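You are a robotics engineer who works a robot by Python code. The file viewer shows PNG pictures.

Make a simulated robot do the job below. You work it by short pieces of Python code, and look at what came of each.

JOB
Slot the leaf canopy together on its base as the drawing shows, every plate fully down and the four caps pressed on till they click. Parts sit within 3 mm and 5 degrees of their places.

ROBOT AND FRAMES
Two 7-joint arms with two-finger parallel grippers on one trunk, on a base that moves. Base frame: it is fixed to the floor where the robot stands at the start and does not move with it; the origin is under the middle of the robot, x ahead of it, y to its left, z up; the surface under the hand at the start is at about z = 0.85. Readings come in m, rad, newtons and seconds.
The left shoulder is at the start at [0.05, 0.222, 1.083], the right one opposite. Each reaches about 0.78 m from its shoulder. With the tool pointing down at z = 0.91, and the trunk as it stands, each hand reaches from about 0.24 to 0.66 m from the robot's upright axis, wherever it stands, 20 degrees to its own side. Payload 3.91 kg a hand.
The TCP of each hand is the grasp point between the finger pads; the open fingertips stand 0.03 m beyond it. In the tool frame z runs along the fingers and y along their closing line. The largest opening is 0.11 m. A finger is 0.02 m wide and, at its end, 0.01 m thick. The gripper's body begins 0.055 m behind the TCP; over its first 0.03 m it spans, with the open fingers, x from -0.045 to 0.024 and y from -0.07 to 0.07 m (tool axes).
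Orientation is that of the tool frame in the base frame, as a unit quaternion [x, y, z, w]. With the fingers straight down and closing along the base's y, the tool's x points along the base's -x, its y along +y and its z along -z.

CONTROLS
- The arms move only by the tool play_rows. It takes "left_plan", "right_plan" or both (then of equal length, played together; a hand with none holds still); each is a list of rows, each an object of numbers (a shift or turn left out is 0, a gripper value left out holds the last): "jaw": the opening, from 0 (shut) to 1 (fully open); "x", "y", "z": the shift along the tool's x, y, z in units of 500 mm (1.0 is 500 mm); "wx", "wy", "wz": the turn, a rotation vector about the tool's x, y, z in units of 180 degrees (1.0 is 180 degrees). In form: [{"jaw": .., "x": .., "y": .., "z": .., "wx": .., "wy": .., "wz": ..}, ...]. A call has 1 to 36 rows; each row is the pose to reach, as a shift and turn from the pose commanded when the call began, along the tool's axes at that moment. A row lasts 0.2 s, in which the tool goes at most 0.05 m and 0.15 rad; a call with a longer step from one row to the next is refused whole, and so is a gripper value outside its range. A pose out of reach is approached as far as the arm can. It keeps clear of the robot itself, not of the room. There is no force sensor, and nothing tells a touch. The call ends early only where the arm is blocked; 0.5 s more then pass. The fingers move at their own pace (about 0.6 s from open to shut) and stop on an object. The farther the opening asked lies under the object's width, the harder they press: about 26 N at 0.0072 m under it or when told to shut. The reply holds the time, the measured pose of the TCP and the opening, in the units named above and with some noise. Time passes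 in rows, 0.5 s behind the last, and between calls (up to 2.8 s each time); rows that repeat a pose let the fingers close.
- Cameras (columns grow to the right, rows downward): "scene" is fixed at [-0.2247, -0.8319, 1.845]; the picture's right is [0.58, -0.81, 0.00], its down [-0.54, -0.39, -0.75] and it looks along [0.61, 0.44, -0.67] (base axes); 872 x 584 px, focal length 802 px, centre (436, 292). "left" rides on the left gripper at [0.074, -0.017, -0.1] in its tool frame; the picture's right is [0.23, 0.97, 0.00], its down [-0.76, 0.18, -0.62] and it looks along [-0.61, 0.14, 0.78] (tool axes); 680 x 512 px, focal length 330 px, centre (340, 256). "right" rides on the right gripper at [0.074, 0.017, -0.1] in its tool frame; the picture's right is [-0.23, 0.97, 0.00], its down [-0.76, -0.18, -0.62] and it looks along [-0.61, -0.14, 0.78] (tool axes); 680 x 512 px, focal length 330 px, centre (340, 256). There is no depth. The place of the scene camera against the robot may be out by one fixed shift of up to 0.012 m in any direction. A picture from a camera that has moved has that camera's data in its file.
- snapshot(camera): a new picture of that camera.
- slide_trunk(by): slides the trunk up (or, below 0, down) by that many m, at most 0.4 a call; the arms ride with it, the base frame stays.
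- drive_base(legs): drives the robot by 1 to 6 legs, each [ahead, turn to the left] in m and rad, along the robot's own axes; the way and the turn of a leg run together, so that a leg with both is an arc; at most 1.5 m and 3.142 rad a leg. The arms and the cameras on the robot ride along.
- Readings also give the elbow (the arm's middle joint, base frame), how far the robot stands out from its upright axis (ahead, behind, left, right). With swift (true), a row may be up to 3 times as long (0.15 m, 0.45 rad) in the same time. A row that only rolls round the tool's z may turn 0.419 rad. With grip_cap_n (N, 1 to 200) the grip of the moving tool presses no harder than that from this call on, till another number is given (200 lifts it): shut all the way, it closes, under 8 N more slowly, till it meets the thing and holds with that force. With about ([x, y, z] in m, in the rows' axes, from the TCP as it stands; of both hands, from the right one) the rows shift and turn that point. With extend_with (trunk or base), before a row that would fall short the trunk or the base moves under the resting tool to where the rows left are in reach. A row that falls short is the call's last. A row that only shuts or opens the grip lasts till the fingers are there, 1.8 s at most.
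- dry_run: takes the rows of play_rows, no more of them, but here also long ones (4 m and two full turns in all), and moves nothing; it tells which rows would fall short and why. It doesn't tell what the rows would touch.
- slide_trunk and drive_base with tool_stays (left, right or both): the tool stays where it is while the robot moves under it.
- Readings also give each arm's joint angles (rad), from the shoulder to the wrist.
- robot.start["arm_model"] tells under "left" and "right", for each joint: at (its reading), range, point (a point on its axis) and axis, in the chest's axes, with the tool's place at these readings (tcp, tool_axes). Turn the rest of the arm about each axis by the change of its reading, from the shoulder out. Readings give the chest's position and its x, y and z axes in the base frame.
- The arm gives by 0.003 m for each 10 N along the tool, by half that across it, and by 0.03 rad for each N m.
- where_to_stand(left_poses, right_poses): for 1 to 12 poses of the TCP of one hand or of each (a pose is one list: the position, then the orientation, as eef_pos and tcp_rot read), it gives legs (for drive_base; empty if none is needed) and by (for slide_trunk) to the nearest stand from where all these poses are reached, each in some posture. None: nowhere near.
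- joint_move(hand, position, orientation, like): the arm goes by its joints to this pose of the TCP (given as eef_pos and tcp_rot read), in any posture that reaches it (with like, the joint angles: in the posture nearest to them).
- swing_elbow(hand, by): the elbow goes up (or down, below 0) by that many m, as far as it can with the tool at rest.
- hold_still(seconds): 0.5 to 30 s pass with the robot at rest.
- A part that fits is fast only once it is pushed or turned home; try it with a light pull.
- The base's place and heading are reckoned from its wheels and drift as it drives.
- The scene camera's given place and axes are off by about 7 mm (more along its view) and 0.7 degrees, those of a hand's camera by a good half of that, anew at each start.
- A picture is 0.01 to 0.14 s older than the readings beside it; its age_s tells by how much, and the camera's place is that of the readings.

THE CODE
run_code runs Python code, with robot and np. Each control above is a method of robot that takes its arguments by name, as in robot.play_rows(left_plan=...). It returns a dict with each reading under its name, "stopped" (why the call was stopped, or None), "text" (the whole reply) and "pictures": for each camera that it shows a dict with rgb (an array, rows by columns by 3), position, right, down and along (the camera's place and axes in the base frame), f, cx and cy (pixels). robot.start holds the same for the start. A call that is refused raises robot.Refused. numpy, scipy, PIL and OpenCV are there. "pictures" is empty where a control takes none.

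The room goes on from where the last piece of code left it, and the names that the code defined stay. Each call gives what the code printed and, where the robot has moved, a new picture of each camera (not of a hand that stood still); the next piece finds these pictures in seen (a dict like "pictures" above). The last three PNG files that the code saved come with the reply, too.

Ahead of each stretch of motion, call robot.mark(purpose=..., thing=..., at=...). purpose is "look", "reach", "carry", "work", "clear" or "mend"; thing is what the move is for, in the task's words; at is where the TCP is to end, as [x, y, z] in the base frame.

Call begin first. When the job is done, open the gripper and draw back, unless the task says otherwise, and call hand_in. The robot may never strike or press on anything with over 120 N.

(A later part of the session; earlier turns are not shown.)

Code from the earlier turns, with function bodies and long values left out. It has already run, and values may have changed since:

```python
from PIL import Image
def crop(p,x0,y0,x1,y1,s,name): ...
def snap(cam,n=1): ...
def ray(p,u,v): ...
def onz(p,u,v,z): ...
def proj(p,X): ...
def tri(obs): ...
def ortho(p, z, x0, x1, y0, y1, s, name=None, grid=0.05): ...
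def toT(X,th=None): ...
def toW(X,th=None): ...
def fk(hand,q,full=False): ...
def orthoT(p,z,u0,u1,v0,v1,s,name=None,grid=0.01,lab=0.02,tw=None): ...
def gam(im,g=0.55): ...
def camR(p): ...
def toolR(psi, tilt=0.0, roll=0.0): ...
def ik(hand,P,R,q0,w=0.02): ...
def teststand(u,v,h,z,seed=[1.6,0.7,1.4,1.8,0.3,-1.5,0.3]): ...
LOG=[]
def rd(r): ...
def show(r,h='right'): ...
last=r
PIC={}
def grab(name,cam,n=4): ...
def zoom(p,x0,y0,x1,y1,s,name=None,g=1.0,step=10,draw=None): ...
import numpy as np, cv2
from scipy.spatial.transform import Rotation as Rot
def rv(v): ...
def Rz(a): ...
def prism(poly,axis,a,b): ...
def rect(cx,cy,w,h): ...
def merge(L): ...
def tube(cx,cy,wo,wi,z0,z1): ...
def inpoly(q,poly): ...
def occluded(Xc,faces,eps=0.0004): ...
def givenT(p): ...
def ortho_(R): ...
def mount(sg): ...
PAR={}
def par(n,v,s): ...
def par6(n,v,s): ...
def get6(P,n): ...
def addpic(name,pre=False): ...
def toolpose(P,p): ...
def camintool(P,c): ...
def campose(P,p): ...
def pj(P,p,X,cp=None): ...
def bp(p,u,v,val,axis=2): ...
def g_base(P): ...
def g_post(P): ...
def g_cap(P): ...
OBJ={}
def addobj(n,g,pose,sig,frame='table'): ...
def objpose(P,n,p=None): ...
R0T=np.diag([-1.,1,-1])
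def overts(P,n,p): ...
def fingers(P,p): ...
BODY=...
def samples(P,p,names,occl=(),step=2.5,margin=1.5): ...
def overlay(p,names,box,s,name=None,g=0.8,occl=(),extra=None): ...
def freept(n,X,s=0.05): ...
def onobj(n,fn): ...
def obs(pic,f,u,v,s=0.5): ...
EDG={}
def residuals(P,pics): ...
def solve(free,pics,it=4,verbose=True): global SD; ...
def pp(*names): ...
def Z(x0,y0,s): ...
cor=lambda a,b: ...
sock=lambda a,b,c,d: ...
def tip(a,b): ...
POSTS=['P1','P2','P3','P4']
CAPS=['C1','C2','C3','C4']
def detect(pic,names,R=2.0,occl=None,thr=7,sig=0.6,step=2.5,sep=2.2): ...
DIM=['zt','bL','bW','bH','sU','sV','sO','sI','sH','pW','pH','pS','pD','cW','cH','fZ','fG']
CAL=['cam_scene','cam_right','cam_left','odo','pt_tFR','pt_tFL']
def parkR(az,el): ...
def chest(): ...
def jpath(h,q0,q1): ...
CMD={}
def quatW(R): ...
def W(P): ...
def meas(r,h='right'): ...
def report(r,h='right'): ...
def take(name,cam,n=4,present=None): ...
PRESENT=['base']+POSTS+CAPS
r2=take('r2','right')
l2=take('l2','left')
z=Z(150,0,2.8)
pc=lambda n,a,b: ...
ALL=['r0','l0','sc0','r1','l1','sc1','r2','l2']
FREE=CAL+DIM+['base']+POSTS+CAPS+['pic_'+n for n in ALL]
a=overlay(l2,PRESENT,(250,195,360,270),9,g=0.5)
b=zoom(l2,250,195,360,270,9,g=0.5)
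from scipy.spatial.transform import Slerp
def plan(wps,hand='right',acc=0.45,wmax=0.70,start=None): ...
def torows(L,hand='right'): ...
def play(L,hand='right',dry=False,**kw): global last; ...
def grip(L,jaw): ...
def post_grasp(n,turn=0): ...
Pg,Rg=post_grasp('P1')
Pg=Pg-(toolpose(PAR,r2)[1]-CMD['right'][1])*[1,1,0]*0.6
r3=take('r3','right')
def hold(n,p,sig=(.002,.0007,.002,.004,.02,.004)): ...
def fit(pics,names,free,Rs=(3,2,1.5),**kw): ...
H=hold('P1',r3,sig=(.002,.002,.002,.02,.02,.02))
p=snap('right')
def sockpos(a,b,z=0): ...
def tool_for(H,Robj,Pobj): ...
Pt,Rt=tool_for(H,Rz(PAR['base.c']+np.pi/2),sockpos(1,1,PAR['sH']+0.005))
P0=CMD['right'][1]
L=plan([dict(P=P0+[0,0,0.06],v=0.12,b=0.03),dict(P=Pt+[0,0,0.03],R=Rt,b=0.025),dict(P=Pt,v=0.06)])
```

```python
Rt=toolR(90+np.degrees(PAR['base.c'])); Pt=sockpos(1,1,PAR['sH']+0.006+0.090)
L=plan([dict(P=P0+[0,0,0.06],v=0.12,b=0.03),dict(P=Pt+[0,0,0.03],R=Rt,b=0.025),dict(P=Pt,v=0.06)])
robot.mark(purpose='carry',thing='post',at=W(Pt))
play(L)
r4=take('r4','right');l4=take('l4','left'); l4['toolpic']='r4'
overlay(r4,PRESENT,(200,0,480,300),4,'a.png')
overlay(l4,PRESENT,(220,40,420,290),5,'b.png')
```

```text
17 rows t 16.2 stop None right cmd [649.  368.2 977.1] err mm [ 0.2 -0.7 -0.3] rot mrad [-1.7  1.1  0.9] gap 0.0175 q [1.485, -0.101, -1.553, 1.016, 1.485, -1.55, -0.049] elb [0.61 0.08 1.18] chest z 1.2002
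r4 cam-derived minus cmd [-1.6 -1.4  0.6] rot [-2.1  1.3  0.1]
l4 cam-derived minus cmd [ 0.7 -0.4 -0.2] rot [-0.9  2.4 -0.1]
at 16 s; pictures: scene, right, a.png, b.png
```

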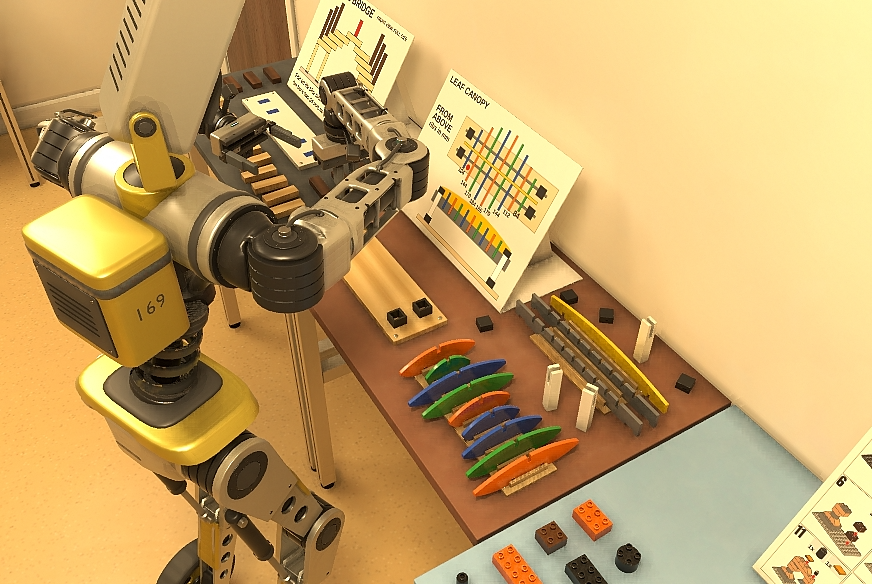

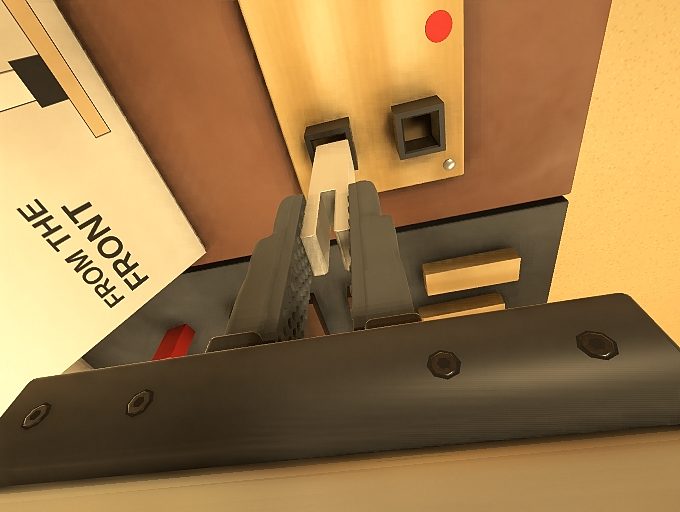

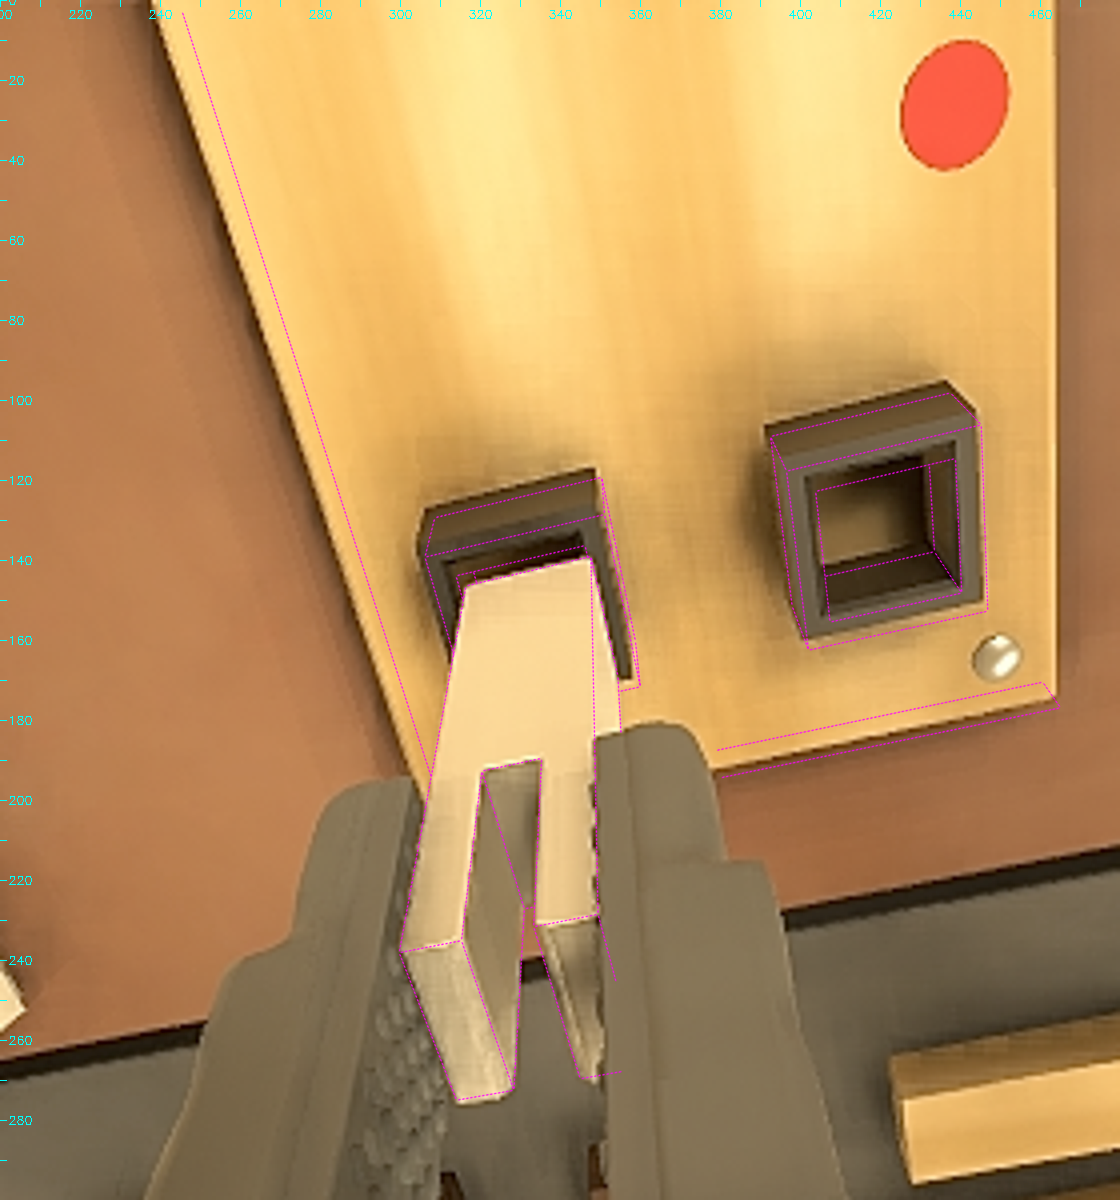

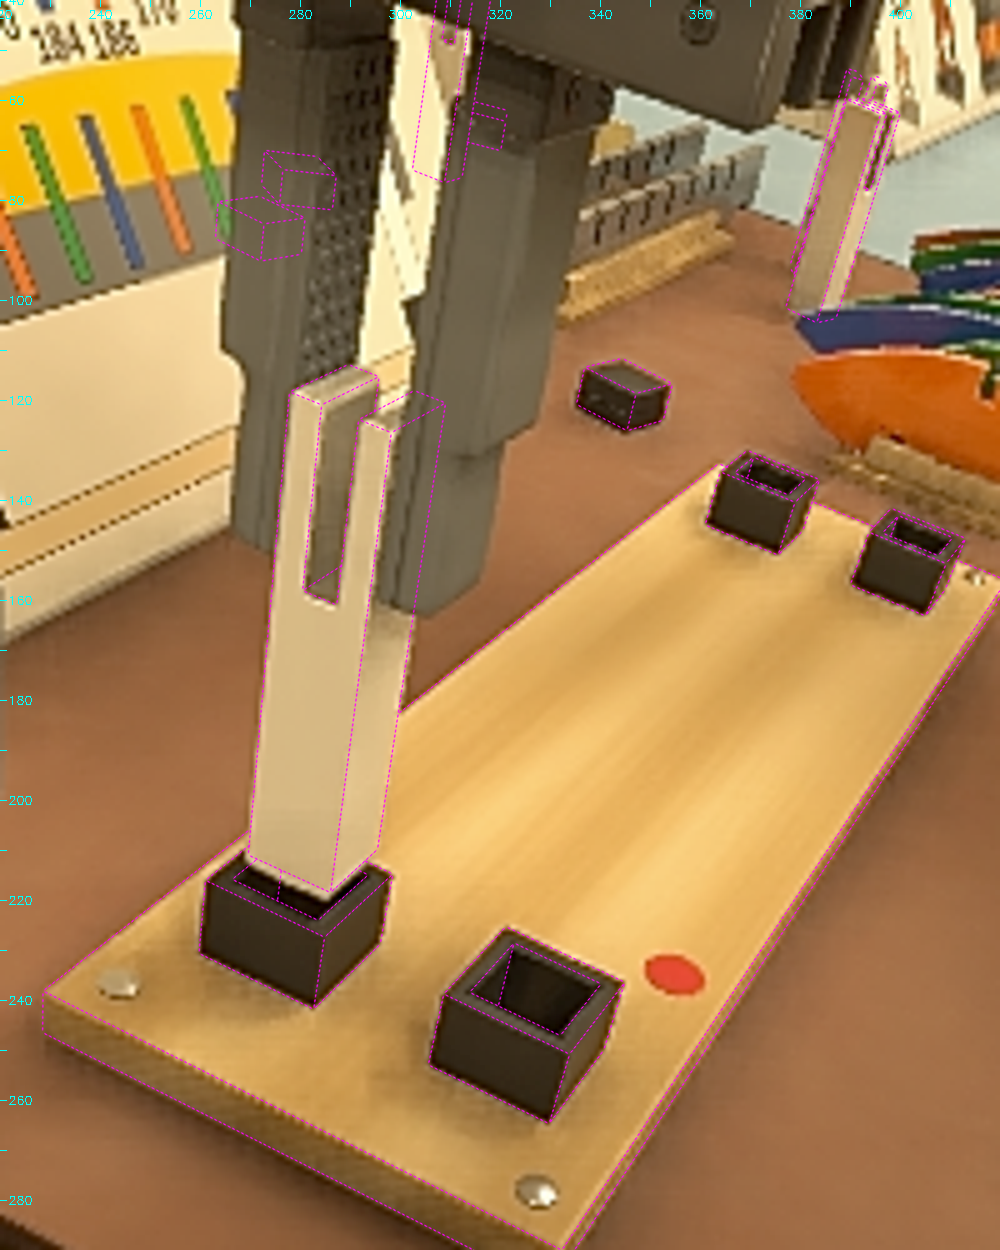

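```python
def clipz(f,zn=0.01):
    if f[:,2].min()>=zn: return f
    out=[]
    for i in range(len(f)):
        a,b=f[i],f[(i+1)%len(f)]
        if a[2]>=zn: out.append(a)
        if (a[2]>=zn)!=(b[2]>=zn): out.append(a+(b-a)*(zn-a[2])/(b[2]-a[2]))
    return np.array(out) if len(out)>2 else None
def handgeo(P,p):
    g=p['gap']/2; w=P['fW']/2+0.0008; z=P['fZ']+0.0005
    L=[prism([(s*g,z),(s*(g+.0135),z),(s*(g+.0135),0.008),(s*(g+.019),0.004),(s*(g+.019),-0.06),(s*g,-0.06)],0,-w,w) for s in(-1,1)]
    V,F,E=merge(L); R,t=toolpose(P,p); return V@R.T+t,F,E
def bodygeo(P,p):
    V,F,E=merge([prism(rect(-0.005,0,0.07,0.135),2,-0.2,-0.053),prism(rect(0.07,0.017,0.07,0.06),2,-0.16,-0.075)]); R,t=toolpose(P,p); return V@R.T+t,F,E
STATIC=[prism([(0.777,0.8526),(0.927,1.115),(0.968,0.8526)],1,0.014,0.44)]
def samples(P,p,names,occl=(),step=2.5,margin=1.5):
    cp=campose(P,p); R,t,f=cp; faces=[]; out=[]; H,W_=p['rgb'].shape[:2]
    G={n:overts(P,n,p) for n in list(names)+[o for o in occl if o not in names]}
    if p['cam']!='scene': G['_f']=handgeo(P,p)
    if 'toolpic' in p: G['_g']=handgeo(P,PIC[p['toolpic']]); G['_b']=bodygeo(P,PIC[p['toolpic']])
    for i,s in enumerate(STATIC): G['_s%d'%i]=s
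    for n,(V,F,E) in G.items():
        Vc=(V-t)@R; faces+=[c for c in (clipz(Vc[x]) for x in F) if c is not None]
        if n not in names: continue
        for a,b in E:
            A,B=Vc[a],Vc[b]; t0,t1=0.,1.
            if max(A[2],B[2])<0.035: continue
            if A[2]<0.03: t0=(0.03-A[2])/(B[2]-A[2])
            if B[2]<0.03: t1=(0.03-A[2])/(B[2]-A[2])
            A2,B2=A+(B-A)*t0,A+(B-A)*t1
            qa,qb=A2[:2]/A2[2]*f,B2[:2]/B2[2]*f; L=np.linalg.norm(qb-qa)
            if L<2*margin+0.5: continue
            k=max(1,int((L-2*margin)/step)); s=(margin+(np.arange(k)+0.5)*(L-2*margin)/k)/L
            q=qa+(qb-qa)*s[:,None]; s=s[(np.abs(q[:,0])<W_/2)&(np.abs(q[:,1])<H/2)]
            tt=t0+(t1-t0)*s*A2[2]/(s*A2[2]+(1-s)*B2[2]); d=(qb-qa)/L
            for x in tt: out.append((n,a,b,x,A*(1-x)+B*x,d))
    if not out: return []
    Xc=np.array([o[4] for o in out]); q=Xc[:,:2]/Xc[:,2:]*f+[p['cx'],p['cy']]
    ok=(q[:,0]>3)&(q[:,0]<W_-3)&(q[:,1]>3)&(q[:,1]<H-3)
    if p['cam']!='scene': ok&=~inpoly(q,BODY[p['cam']].astype(float))
    for m in p.get('masks',[]): ok&=~inpoly(q,np.asarray(m,float))
    idx=np.nonzero(ok)[0]; ok[idx[occluded(Xc[idx],faces)]]=False
    return [(o[0],o[1],o[2],o[3],q[i],o[5]) for i,o in enumerate(out) if ok[i]]
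par('sT',0.021,0.001); par('sC',0.0015,0.001); par('sI',0.0186,0.001)
def tube2(cx,cy,P):
    z0=P['bH'];z1=z0+P['sH']
    V=np.array([(x,y,z) for w,z in[(P['sO'],z0),(P['sO'],z1),(P['sT'],z1),(P['sI'],z1-P['sC']),(P['sI'],z0)] for x,y in rect(cx,cy,w,w)])
    F=[];E=[]
    for k in range(5):
        for i in range(4):
            j=(i+1)%4; E.append((4*k+i,4*k+j))
            if k<4: F.append([4*k+i,4*k+j,4*k+4+j,4*k+4+i])
    E+=[(i,i+4) for i in range(4)]+[(12+i,16+i) for i in range(4)]
    return V,F,E
def g_base(P):
    return merge([prism(rect(0,0,P['bW'],P['bL']),2,0,P['bH'])]+[tube2(a*P['sU'],b*P['sV'],P) for a in(-1,1) for b in(-1,1)])
OBJ['base']['g']=g_base
for n in EDG: EDG[n].pop('base',None)
DIM+=['sT','sC']
z=Z(200,0,4)
for f,xy in[(cor(-1,1),(1056,698)),(sock(-1,1,-1,1),(984,600)),(sock(-1,1,1,1),(807,638))]: obs('r4',f,*z(*xy),0.7)
solve(['pic_r4'],['r4'],it=2)
ALL+=['r3','r4','l4']
FREE=CAL+DIM+['base']+POSTS+CAPS+['pic_'+n for n in ALL]+[H]
for it in range(3):
    for n in ALL:
        if n!='r0': detect(n,PIC[n]['present'] if n in('r4','l4') or it==2 else ['base'],R=[2.5,1.8,1.5][it],sig=0.6 if n[0]!='s' else 1.0)
    solve(FREE,ALL,it=2)
pp('cam_scene','cam_right','cam_left','odo','base',*POSTS,*CAPS,H,'pic_r2','pic_r3','pic_r4','pic_l2','pic_l4');pp(*DIM,'cam_right.f','cam_left.f','cam_scene.f')
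def inbase(H,p):
    R,t=objpose(PAR,H,p); Rb,tb=objpose(PAR,'base'); return Rb.T@R,Rb.T@(t-tb)
R,t=inbase(H,r4); print('post foot vs socket top',(t-[PAR['sU'],PAR['sV'],PAR['bH']+PAR['sH']])*1e3,np.degrees(Rot.from_matrix(R@Rz(-np.pi/2)).as_rotvec()))
for n in('r2','r3','r4'): print(n,'true-cmd',((toolpose(PAR,PIC[n])[1]-PIC[n]['cmd'][1])*1e3).round(2))
overlay(r4,PRESENT,(290,85,470,200),8,'a.png')
overlay(l4,PRESENT,(245,170,355,270),9,'b.png')
```

```text
n 6 median|r| 0.794 rms 0.831
n 3944 median|r| 0.172 rms 0.497
n 4052 median|r| 0.165 rms 0.402
n 4143 median|r| 0.159 rms 0.358

 cam_scene mm [-1.92 -6.46  1.42] deg [ 0.18  0.22 -0.2 ] sd [2.37 2.15 8.53] [0.08 0.09 0.07] 
 cam_right mm [ 4.02 -1.55  8.43] deg [ 0.34 -0.19 -0.12] sd [0.24 0.56 0.74] [0.06 0.06 0.06] 
 cam_left mm [-5.58  2.63  2.97] deg [0.48 0.34 0.41] sd [0.73 0.65 1.27] [0.06 0.06 0.07] 
 odo mm [-0.91  4.82  0.  ] deg [ 0.    0.   -0.55] sd [1.04 1.42 0.  ] [0.   0.   0.11] 
 base mm [625.16 223.07   0.  ] deg [0.   0.   0.41] sd [0.43 0.34 0.  ] [0.   0.   0.06] 
 P1 mm [742.75 -64.78   0.  ] deg [0.   0.   7.92] sd [0.54 0.32 0.  ] [0.   0.   0.27] 
 P2 mm [ 725.12 -208.76    0.  ] deg [  0.     0.   -13.43] sd [0.6  0.45 0.  ] [0.   0.   0.17] 
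 P3 mm [ 746.42 -268.78    0.  ] deg [  0.     0.   -65.63] sd [0.66 0.54 0.  ] [0.   0.   0.56] 
 P4 mm [ 923.75 -200.35    0.  ] deg [ 0.    0.   89.45] sd [0.81 0.51 0.  ] [0.   0.   0.82] 
 C1 mm [734.4    0.13   0.  ] deg [  0.     0.   -12.49] sd [0.51 0.31 0.  ] [0.   0.   0.26] 
 C2 mm [908.11 -18.7    0.  ] deg [ 0.    0.   -9.65] sd [0.72 0.43 0.  ] [0.   0.   1.07] 
 C3 mm [936.03 -91.93   0.  ] deg [  0.     0.   -38.57] sd [0.8  0.45 0.  ] [0.   0.   1.19] 
 C4 mm [ 944.6 -285.6    0. ] deg [ 0.    0.   24.73] sd [1.04 0.76 0.  ] [0.   0.   2.97] 
 hP1 mm [  1.03   0.4  -90.77] deg [0.41 0.34 0.16] sd [0.49 0.24 0.69] [0.07 0.09 0.17] 
 pic_r2 mm [ 0.38 -1.    0.39] deg [-0.04  0.02  0.03] sd [0.29 0.29 0.28] [0.05 0.05 0.04] 
 pic_r3 mm [-0.24  0.73 -0.03] deg [ 0.09 -0.04 -0.03] sd [0.29 0.3  0.31] [0.06 0.06 0.04] 
 pic_r4 mm [-0.05  0.34 -0.32] deg [ 0.04 -0.05 -0.  ] sd [0.39 0.45 0.3 ] [0.06 0.06 0.05] 
 pic_l2 mm [-0.11  0.03  0.1 ] deg [ 0.   -0.05 -0.03] sd [0.36 0.37 0.39] [0.05 0.06 0.05] 
 pic_l4 mm [-0.03 -0.08  0.07] deg [-0.02 -0.02 -0.04] sd [0.36 0.37 0.39] [0.05 0.06 0.05] 
zt 850.90 (0.63); bL 370.35 (0.57); bW 109.52 (0.17); bH 10.68 (0.11); sU 26.06 (0.05); sV 144.37 (0.25); sO 26.39 (0.07); sI 18.96 (0.18); sH 18.29 (0.11); pW 18.03 (0.04); pH 88.61 (0.20); pS 6.56 (0.04); pD 31.36 (0.15); cW 24.17 (0.08); cH 14.23 (0.17); fZ 30.77 (1.04); fG 0.88 (0.42); sT 19.90 (0.23); sC 0.76 (0.37); cam_right.f -0.38 (1.68); cam_left.f -0.35 (2.33); cam_scene.f 0.31 (5.81); 
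post foot vs socket top [-2.3433  0.7612  6.3084] [-0.4264  0.4365  0.1279]
r2 true-cmd [ 0.07 -0.73  0.04]
r3 true-cmd [-0.01 -1.07 -1.41]
r4 true-cmd [-0.75 -0.73 -0.19]
at 16 s; pictures: a.png, b.png
```

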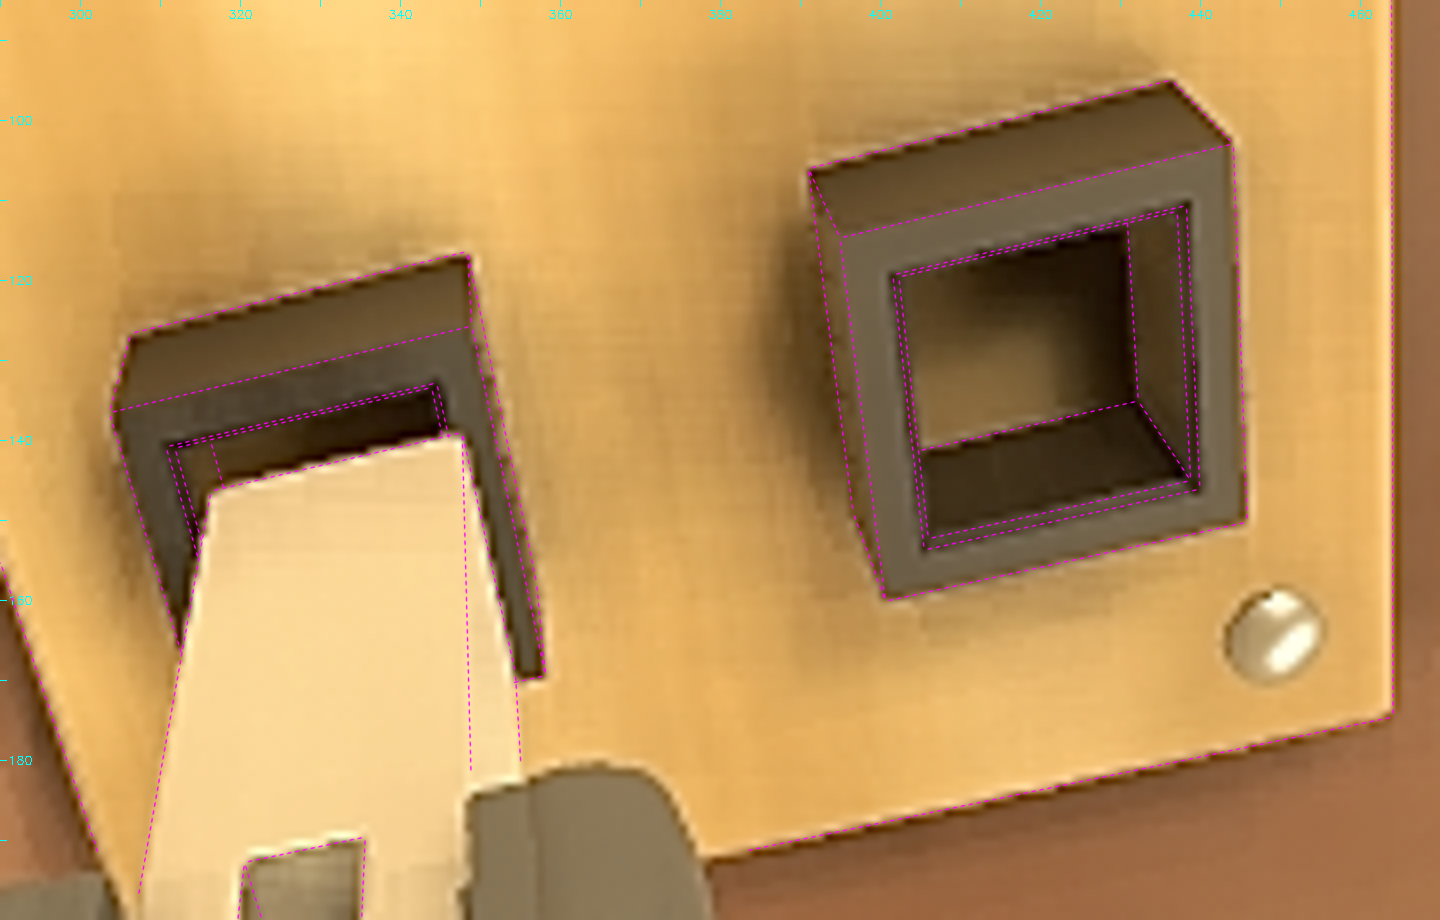

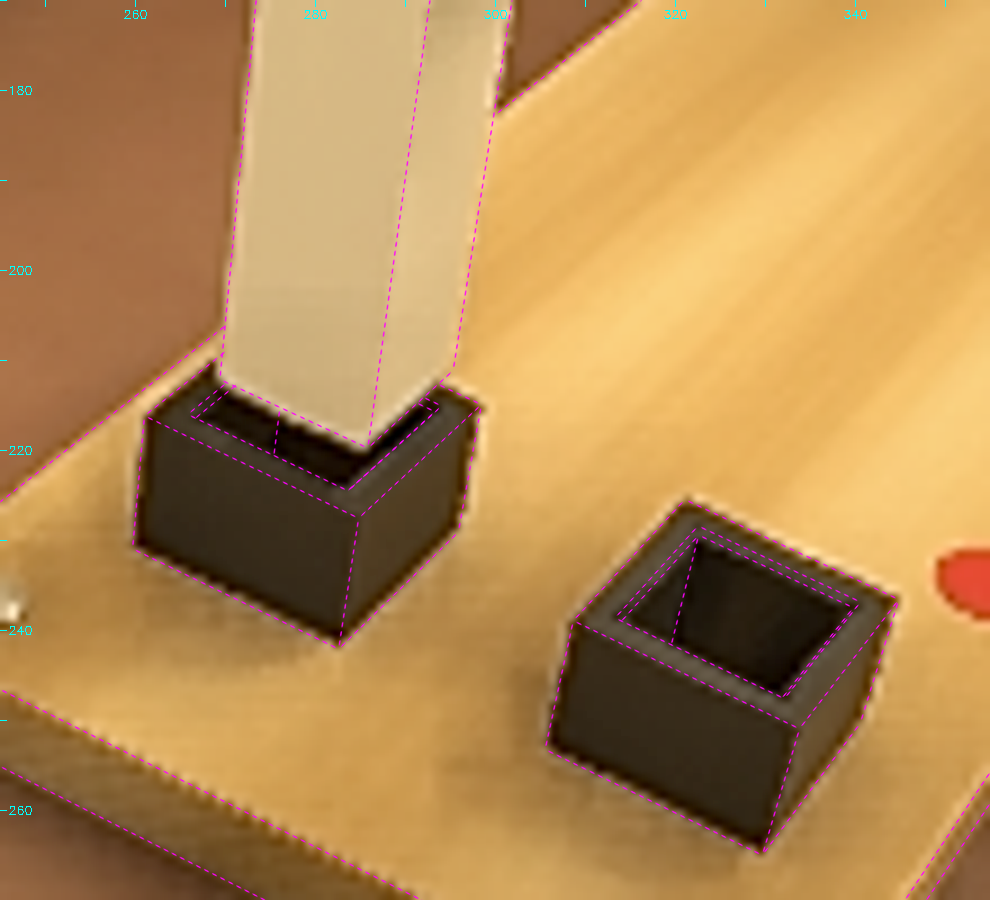

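```python
def corrected(H,p,Rdes,tdes):
    """commanded tool pose that brings in-hand object H (as seen in p) to the pose given in base axes"""
    R,t=objpose(PAR,H,p); Rb,tb=objpose(PAR,'base'); Rd=Rb@Rdes; td=Rb@np.asarray(tdes)+tb
    D=Rd@R.T; Rc_,Pc_=p['cmd']; return D@(Pc_-t)+td,D@Rc_
def sockloc(a,b,z): return np.array([a*PAR['sU'],b*PAR['sV'],PAR['bH']+z])
Pn,Rn=corrected(H,r4,Rz(np.pi/2),sockloc(1,1,PAR['sH']+0.0015))
robot.mark(purpose='carry',thing='post',at=W(Pn-[0,0,0.02]))
play(plan([dict(P=Pn,R=Rn,v=0.02)]))
def look(tag,names=None,extra=(),show=True):
    r=take('r'+tag,'right'); l=take('l'+tag,'left'); l['toolpic']='r'+tag
    return r,l
r5,l5=look('5')
fit(['r5','l5'],PRESENT,['pic_r5','pic_l5',H])
R,t=inbase(H,r5); print('post foot vs socket top',(t-sockloc(1,1,PAR['sH']))*1e3,np.degrees(Rot.from_matrix(R@Rz(-np.pi/2)).as_rotvec()))
pp(H,'pic_r5','pic_l5')
a=overlay(r5,PRESENT,(290,105,380,195),8)
b=overlay(l5,PRESENT,(240,175,330,265),8); Image.fromarray(np.hstack([a,b])).save('a.png')
```

```text
2 rows t 17.1 stop None right cmd [650.7 366.8 972.3] err mm [ 0.4 -1.4 -1.3] rot mrad [-3.5  2.6  1.5] gap 0.0175 q [1.475, -0.093, -1.557, 1.023, 1.475, -1.534, -0.051] elb [0.62 0.08 1.17] chest z 1.2002
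r5 cam-derived minus cmd [-0.2 -0.8 -0.2] rot [-0.8  3.7  1.4]
l5 cam-derived minus cmd [ 0.6 -0.4 -0.1] rot [-1.1  2.2 -0.3]
n 845 median|r| 0.182 rms 0.379
{'r5': {'base': 346, 'hP1': 131}, 'l5': {'base': 244, 'P2': 22, 'C1': 12, 'hP1': 90}}
post foot vs socket top [0.5646 0.3779 1.5512] [0.0357 0.0548 0.0792]

 hP1 mm [  0.98   0.3  -90.65] deg [0.27 0.34 0.15] sd [0.11 0.1  0.2 ] [0.08 0.09 0.22] 
 pic_r5 mm [-0.05  0.72  0.48] deg [-0.01  0.01  0.02] sd [0.11 0.12 0.1 ] [0.06 0.05 0.04] 
 pic_l5 mm [-0.16 -0.1  -0.01] deg [-0.02 -0.06 -0.02] sd [0.2  0.2  0.29] [0.04 0.05 0.03]
at 17 s; pictures: scene, right, a.png
```

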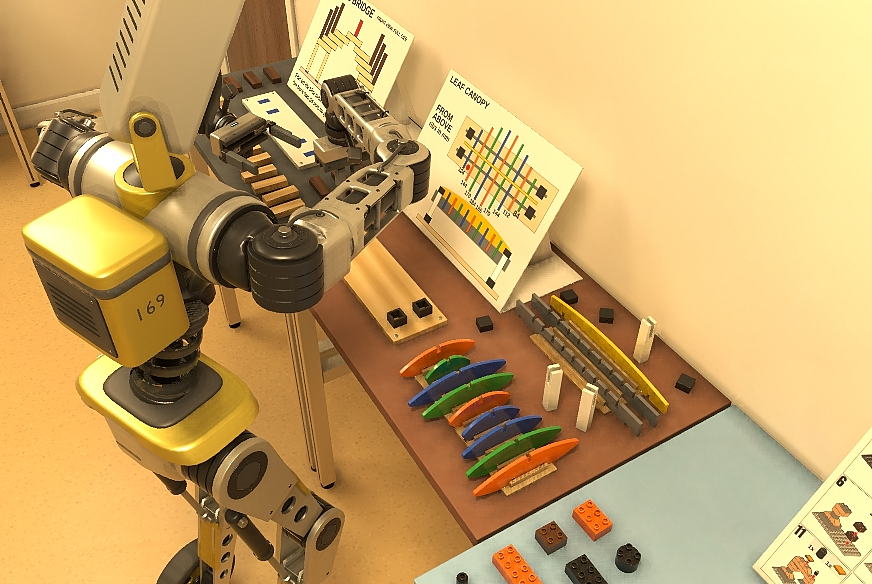

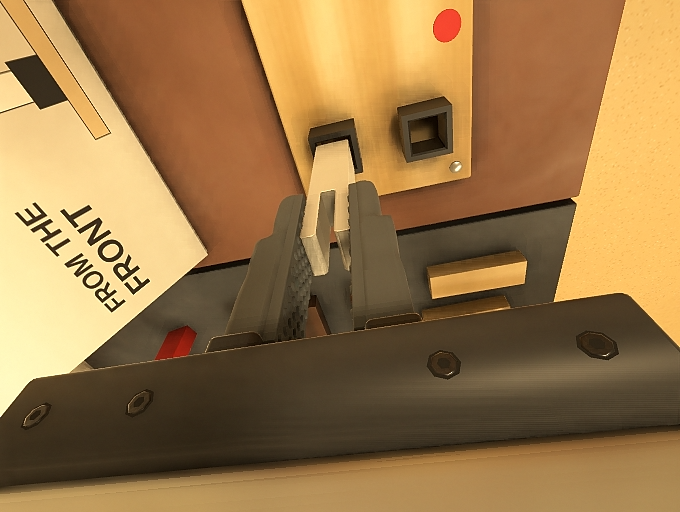

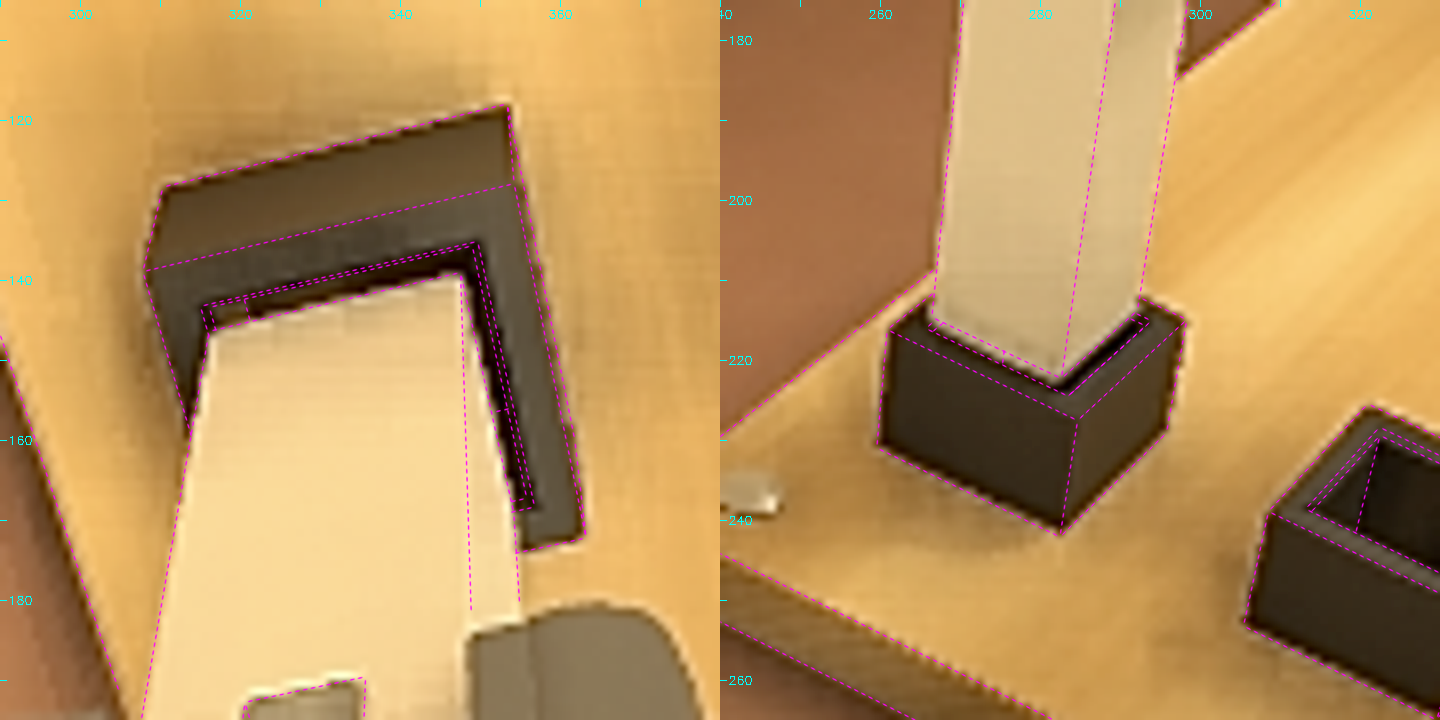

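```python
Pa,Ra=corrected(H,r5,Rz(np.pi/2),sockloc(1,1,PAR['sH'])+[0.0001,0.0001,0])
Pb=Pa-[0,0,PAR['sH']+0.001]
robot.mark(purpose='work',thing='post',at=W(Pb))
play(plan([dict(P=Pa,R=Ra,v=0.012),dict(P=Pb,v=0.025)]))
r6,l6=look('6')
fit(['r6','l6'],PRESENT,['pic_r6','pic_l6',H])
R,t=inbase(H,r6); print('post foot vs socket floor',(t-sockloc(1,1,0))*1e3,np.degrees(Rot.from_matrix(R@Rz(-np.pi/2)).as_rotvec()))
pp(H,'pic_r6','pic_l6')
a=overlay(r6,PRESENT,(280,110,400,290),5)
b=overlay(l6,PRESENT,(230,100,350,280),5); Image.fromarray(np.hstack([a,b])).save('a.png')
```

```text
5 rows t 18.5 stop None right cmd [650.1 366.5 951.5] err mm [ 0.7 -0.1  1.1] rot mrad [-1.1 -4.7  2.8] gap 0.0175 q [1.443, -0.096, -1.576, 1.019, 1.447, -1.506, -0.047] elb [0.62 0.08 1.16] chest z 1.2002
r6 cam-derived minus cmd [ 0.9 -0.4  2.1] rot [-1.6 -4.4  3.8]
l6 cam-derived minus cmd [ 0.5 -0.7  0. ] rot [-0.6  2.  -0.3]
n 795 median|r| 0.21 rms 0.374
{'r6': {'base': 361, 'hP1': 112}, 'l6': {'base': 250, 'C1': 9, 'hP1': 63}}
post foot vs socket floor [ 0.2578 -0.0439  1.7847] [ 0.1031 -0.5125 -0.0785]

 hP1 mm [  0.94   0.24 -90.19] deg [ 0.17  0.17 -0.05] sd [0.27 0.13 0.2 ] [0.1  0.2  0.23] 
 pic_r6 mm [-1.34 -0.06  0.44] deg [-0.03  0.05 -0.01] sd [0.1  0.1  0.09] [0.05 0.05 0.04] 
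 pic_l6 mm [ 0.18  0.11 -0.49] deg [ 0.03 -0.05 -0.02] sd [0.21 0.21 0.29] [0.04 0.05 0.04]
at 18 s; pictures: scene, right, a.png
```

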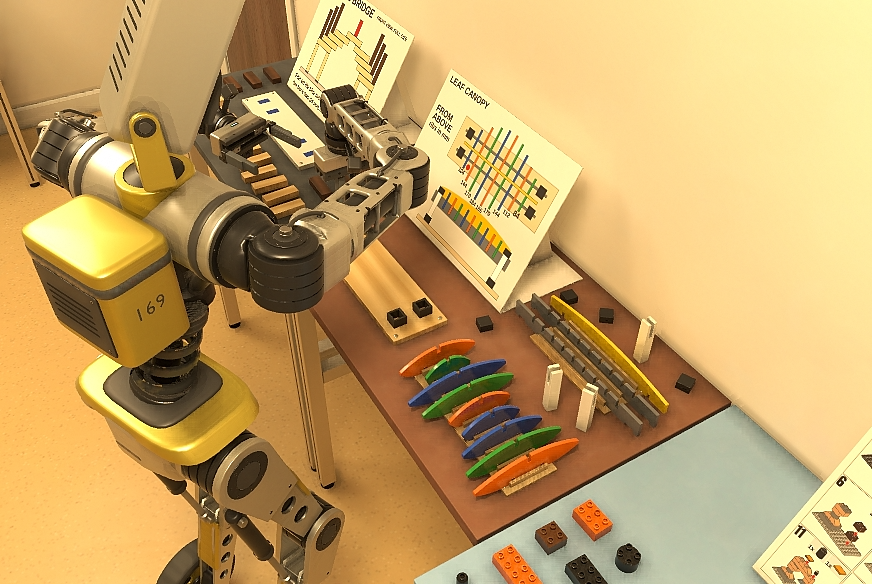

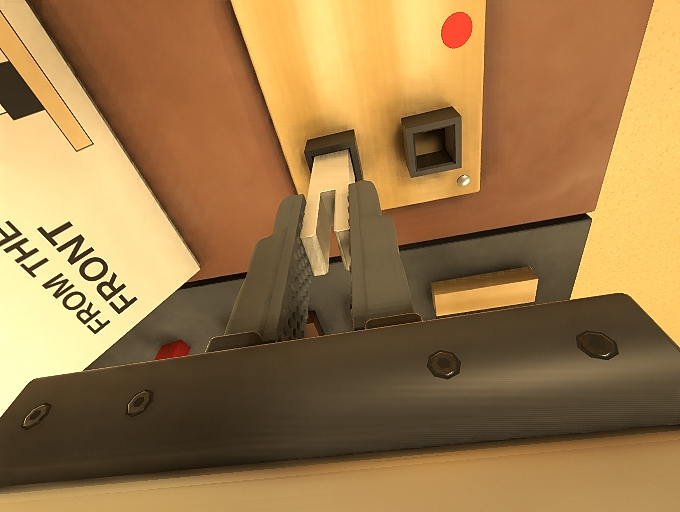

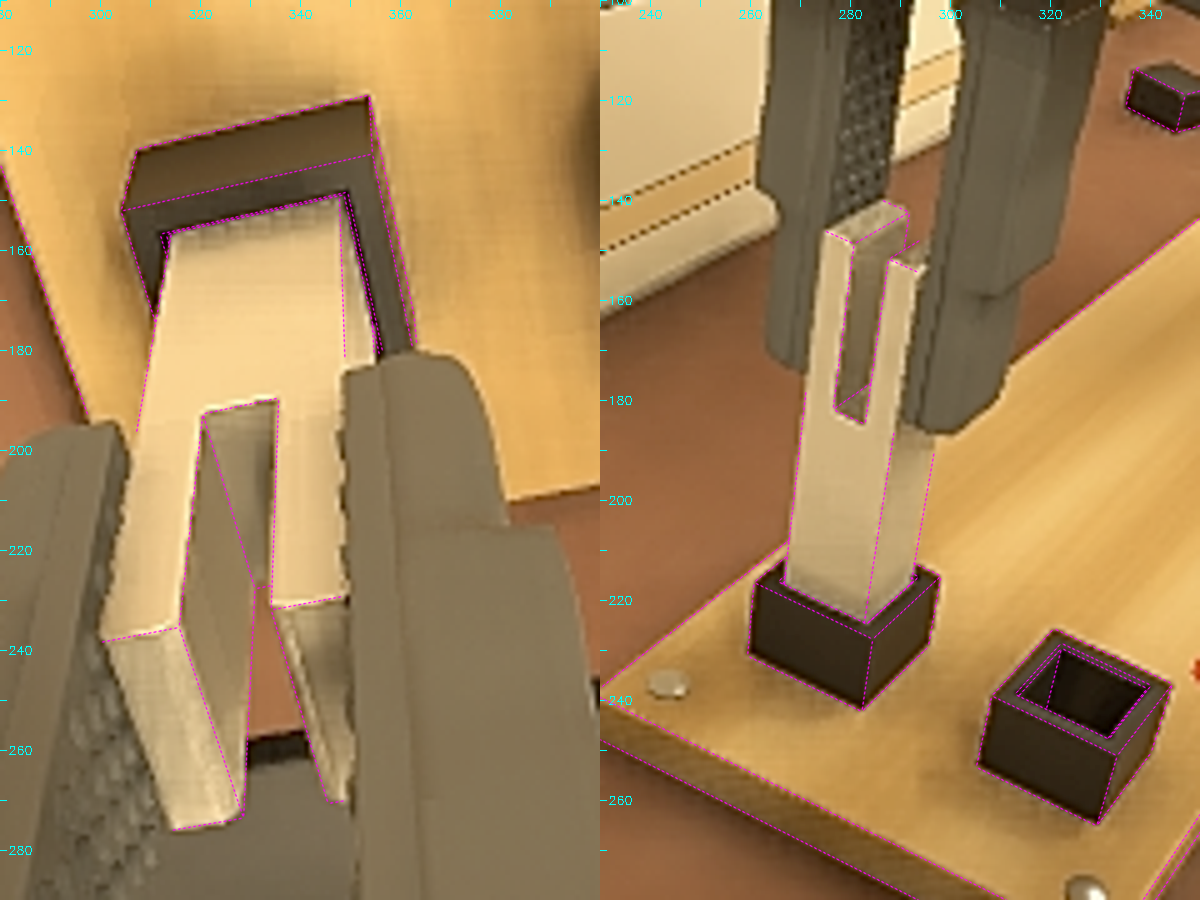

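```python
Pb=CMD['right'][1]-[0,0,0.004]
robot.mark(purpose='work',thing='post',at=W(Pb))
play(plan([dict(P=Pb,v=0.015)]))
r7,l7=look('7')
fit(['r7','l7'],PRESENT,['pic_r7','pic_l7',H])
R,t=inbase(H,r7); print('post foot vs socket floor',(t-sockloc(1,1,0))*1e3,np.degrees(Rot.from_matrix(R@Rz(-np.pi/2)).as_rotvec()))
pp(H,'pic_r7','pic_l7'); print('true-cmd',((toolpose(PAR,r7)[1]-r7['cmd'][1])*1e3).round(2))
a=overlay(r7,PRESENT,(280,110,400,290),5)
b=overlay(l7,PRESENT,(230,100,350,280),5); Image.fromarray(np.hstack([a,b])).save('a.png')
```

```text
2 rows t 19.1 stop None right cmd [650.1 366.5 947.5] err mm [ 0.8 -0.2  5. ] rot mrad [-0.1 -3.   2.8] gap 0.0175 q [1.44, -0.098, -1.574, 1.014, 1.445, -1.506, -0.052] elb [0.61 0.08 1.16] chest z 1.2008
r7 cam-derived minus cmd [ 1.  -0.5  6. ] rot [-1.2 -3.5  3.6]
l7 cam-derived minus cmd [ 0.5 -1.4  0.6] rot [ 1.4  3.1 -0.2]
n 788 median|r| 0.209 rms 0.373
{'r7': {'base': 358, 'hP1': 113}, 'l7': {'base': 246, 'C1': 9, 'hP1': 62}}
post foot vs socket floor [0.3159 0.0672 1.5954] [ 0.0806 -0.4073 -0.1232]

 hP1 mm [  1.04   0.22 -90.35] deg [ 0.19  0.19 -0.08] sd [0.26 0.13 0.21] [0.1  0.2  0.23] 
 pic_r7 mm [-1.29  0.04  0.5 ] deg [-0.05  0.09 -0.01] sd [0.1  0.1  0.09] [0.05 0.05 0.04] 
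 pic_l7 mm [ 0.09  0.24 -0.51] deg [-0.04 -0.09 -0.02] sd [0.21 0.21 0.29] [0.04 0.05 0.04] 
true-cmd [-0.36 -0.32  6.02]
at 19 s; pictures: scene, a.png
```

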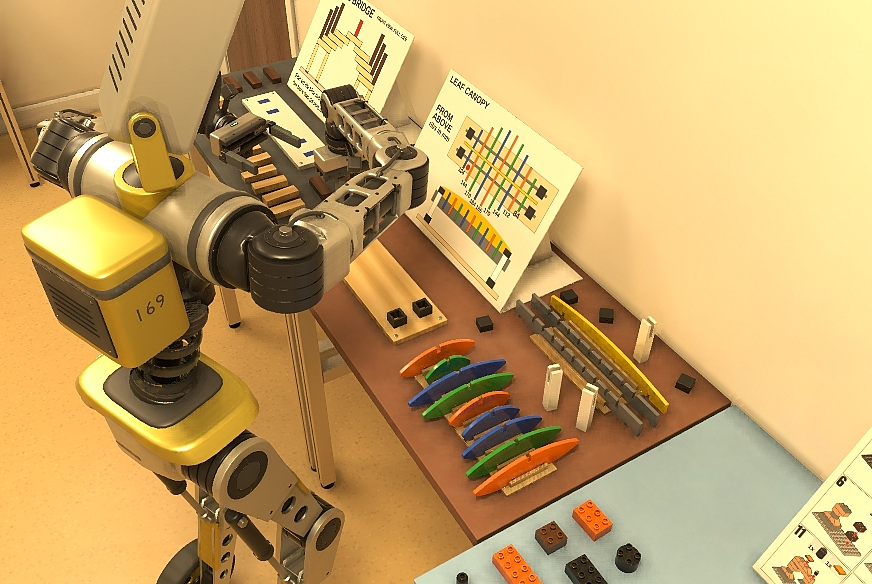

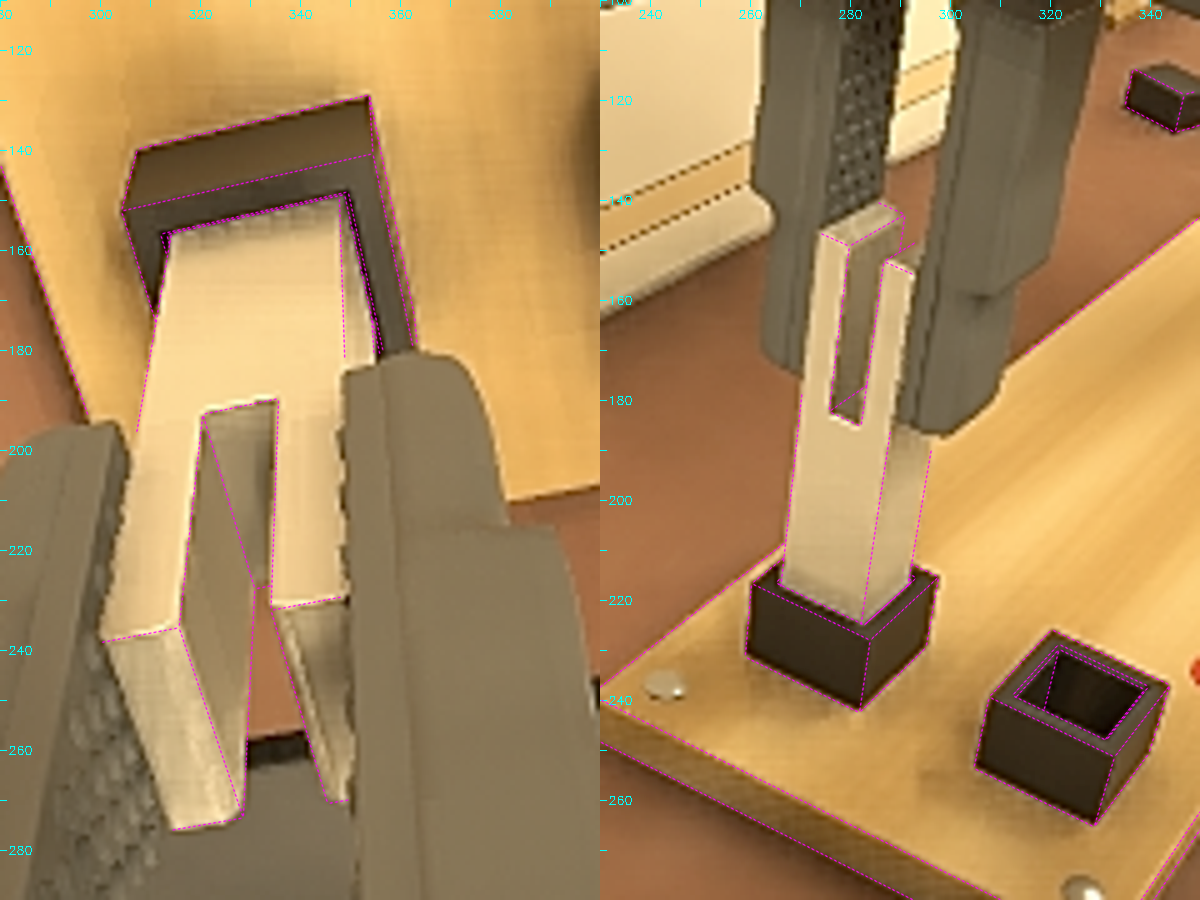

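```python
from scipy.spatial import ConvexHull
def boxpts(x0,x1,y0,y1,z0,z1,d=0.008):
    g=[np.linspace(a,b,max(2,int((b-a)/d)+1)) for a,b in((x0,x1),(y0,y1),(z0,z1))]
    X=np.stack(np.meshgrid(*g,indexing='ij'),-1).reshape(-1,3)
    m=np.zeros(len(X),bool)
    for k,(a,b) in enumerate(((x0,x1),(y0,y1),(z0,z1))): m|=(np.abs(X[:,k]-a)<1e-9)|(np.abs(X[:,k]-b)<1e-9)
    return X[m]
def handpts(gap):
    g=gap/2; F=[]
    for s in(-1,1):
        F+=[boxpts(-.01,.01,*sorted((s*g,s*(g+.0125))),0.008,0.03,0.004),boxpts(-.01,.01,*sorted((s*g,s*(g+.018))),-0.055,0.008,0.005)]
    return dict(fing=np.vstack(F),body=np.vstack([boxpts(-.026,.024,-.065,.065,-.1,-.055),boxpts(-.045,.024,-.03,.03,-.1,-.055),boxpts(-.047,.047,-.047,.047,-.235,-.1,0.012)]),cam=boxpts(.05,.105,-.012,.045,-.14,-.08))
def hull(V): return ConvexHull(V).equations
ENV={'wall':hull(boxpts(0.983,1.2,-1,1,0.5,1.6,5)),'easel':hull(STATIC[0][0]),'table':hull(boxpts(0.487,0.99,-1,1,0.7,0.851,5)),
     'ribs':hull(boxpts(0.52,0.712,-0.312,-0.02,0.85,0.905,5)),'plates':hull(boxpts(0.785,0.88,-0.332,0.0,0.85,0.90,5))}
def envobjs(skip=()):
    E={k:v for k,v in ENV.items() if k not in skip}
    for n in PRESENT:
        if OBJ[n]['frame']!='tool' and n not in skip: E[n]=hull(overts(PAR,n,None)[0])
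    return E
def clearance(L,skip=(),held=None,gap=None,i0=0):
    E=envobjs(skip); res={}; gap=gap if gap is not None else LOG[-1]['right_finger_gap']
    R0,P0=CMD['right']; seq=[(P0,R0,None)]+list(L)
    if held:
        d=get6(PAR,held); V=OBJ[held]['g'](PAR); Vh=V[0]; Vh=np.vstack([Vh[a]+(Vh[b]-Vh[a])*np.linspace(0,1,max(2,int(np.linalg.norm(Vh[b]-Vh[a])/0.005)))[:,None] for a,b in V[2]])
        Vh=(Vh@(Rz(d[5])@rv([d[3],d[4],0])).T+d[:3])@R0T.T
    cache={}
    for i in range(max(1,i0),len(seq)):
        if seq[i][2] is not None and not held and seq[i][2]>0.005: gap=seq[i][2]
        if gap not in cache: cache[gap]=handpts(gap)
        Hp=dict(cache[gap])
        if held: Hp['part']=Vh
        for s in(0.33,0.67,1):
            P=seq[i-1][0]*(1-s)+seq[i][0]*s; R=rv(Rot.from_matrix(seq[i][1]@seq[i-1][1].T).as_rotvec()*s)@seq[i-1][1]
            for k,X in Hp.items():
                Xw=X@R.T+P
                for n,eq in E.items():
                    dd=(Xw@eq[:,:3].T+eq[:,3]).max(1).min()
                    if dd<res.get((k,n),(0.025,))[0]: res[(k,n)]=(dd,i)
    print('clear:',', '.join('%s-%s %.0f@%d'%(k[0],k[1],v[0]*1e3,v[1]) for k,v in sorted(res.items(),key=lambda t:t[1][0])))
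    return res
def placed(H,p,n,g=None):
    """turn in-hand object H into an object n that stands on the base"""
    R,t=inbase(H,p); c=np.arctan2(R[1,0],R[0,0]); ab=Rot.from_matrix(Rz(-c)@R).as_rotvec()
    addobj(n,g or OBJ[H]['g'],[*t,ab[0],ab[1],c],[.001,.001,.002,.02,.02,.02],frame='base')
    PRESENT.remove(H); PRESENT.append(n)
def release(p,jaw,unload=None):
    R,P=CMD['right']; dz=(toolpose(PAR,p)[1]-p['cmd'][1])[2]-0.0005 if unload is None else unload
    P=P+[0,0,max(dz,0)]; return [(P,R,None),(P,R,jaw)],(R,P)
placed(H,r7,'LB')
L0,st=release(r7,0.036)
Pg,Rg=post_grasp('P2'); Pg=Pg+[0,0.0007,0.0007]
L=L0+plan([dict(P=st[1]+[0,0,0.065],v=0.15,b=0.025),dict(P=Pg+[0,0,0.075],R=Rg,jaw=0.04,b=0.035),dict(P=Pg,v=0.09)],start=st)
clearance(L,i0=4); play(L,dry=True)
```

```text
clear: fing-LB -1@4, fing-ribs 7@23, fing-P2 10@21, fing-P3 19@22
23 rows; dry: every row is in reach
at 19 s; pictures: scene
```

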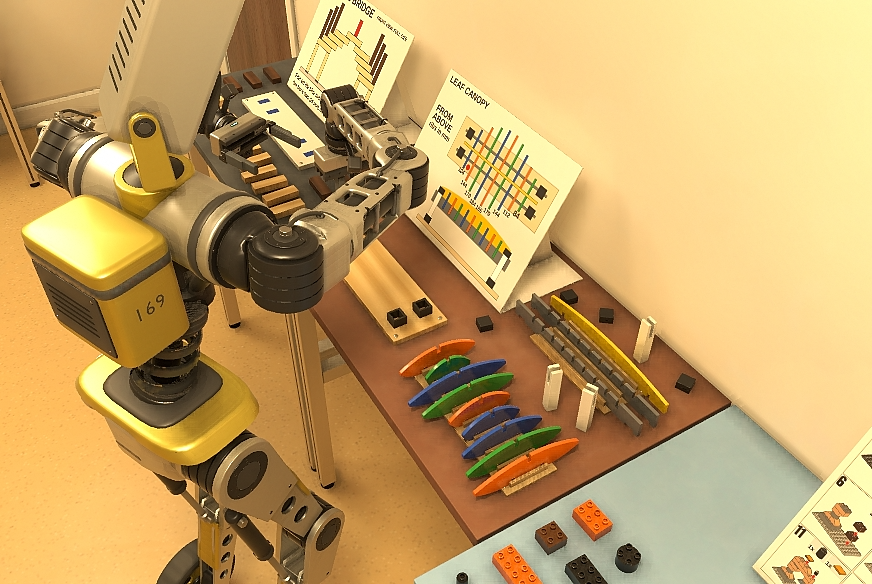

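```python
_cl=clearance
def clearance(L,skip=(),held=None,gap=None,i0=0):
    for P,R,j in L[:i0]:
        if j is not None and j>0.005: gap=j
    return _cl(L,skip,held,gap,i0)
robot.mark(purpose='clear',thing='post',at=W(st[1]))
play(L0)
L=plan([dict(P=st[1]+[0,0,0.065],v=0.15,b=0.025),dict(P=Pg+[0,0,0.075],R=Rg,jaw=0.04,b=0.035),dict(P=Pg,v=0.09)])
robot.mark(purpose='reach',thing='post',at=W(Pg))
play(grip(L,0.0))
r8,l8=look('8')
r8['present'].remove('P2'); l8['present'].remove('P2'); PRESENT.remove('P2')
fit(['r8'],PRESENT,['pic_r8'])
H=hold('P2',r8,sig=(.002,.002,.002,.02,.02,.02)); PRESENT.append(H); r8['present']=list(PRESENT)
fit(['r8'],[H],[H]); pp('pic_r8',H); print('true-cmd',((toolpose(PAR,r8)[1]-r8['cmd'][1])*1e3).round(2))
fit(['l8'],['base','LB'],['pic_l8','LB']); pp('LB')
overlay(r8,PRESENT,(0,0,680,340),2.2,'a.png')
zoom(r8,0,200,340,380,4.4,'b.png',g=0.7)
```

```text
2 rows t 19.8 stop None right cmd [650.1 366.5 953. ] err mm [-1.7 -0.2  1.1] rot mrad [-1.2 -4.7  4.5] gap 0.0362 q [1.442, -0.098, -1.573, 1.023, 1.443, -1.506, -0.044] elb [0.61 0.08 1.16] chest z 1.2004
22 rows t 24.8 stop None right cmd [ 725.1 -208.1  942.2] err mm [-0.2  0.6  0.5] rot mrad [-0.2  2.  -0.4] gap 0.0171 q [1.248, 1.628, -1.501, 1.84, 1.522, -1.325, 0.862] elb [ 0.49 -0.35  1.2 ] chest z 1.2044
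r8 cam-derived minus cmd [1.  0.4 1.8] rot [-0.1  3.4  0.2]
l8 cam-derived minus cmd [ 0.2 -1.   0.4] rot [-0.5  2.  -0.2]
n 70 median|r| 0.171 rms 0.344
{'r8': {'P3': 69, 'C2': 1}}
n 224 median|r| 0.206 rms 0.426
{'r8': {'P3': 69, 'C2': 1, 'hP2': 154}}

 pic_r8 mm [ 0.52  0.21 -0.54] deg [-0.01 -0.    0.02] sd [0. 0. 0.] [0. 0. 0.] 
 hP2 mm [ -0.86  -1.03 -92.12] deg [-0.61  0.11  0.58] sd [0.17 0.09 0.47] [0.07 0.13 0.2 ] 
true-cmd [0.96 0.73 0.59]
n 357 median|r| 0.155 rms 0.306
{'l8': {'base': 253, 'LB': 104}}

 LB mm [ 26.36 144.34  12.45] deg [-0.4   0.23 89.47] sd [0.48 0.8  0.64] [0.4 0.7 0.6]
at 25 s; pictures: scene, right, a.png, b.png
```

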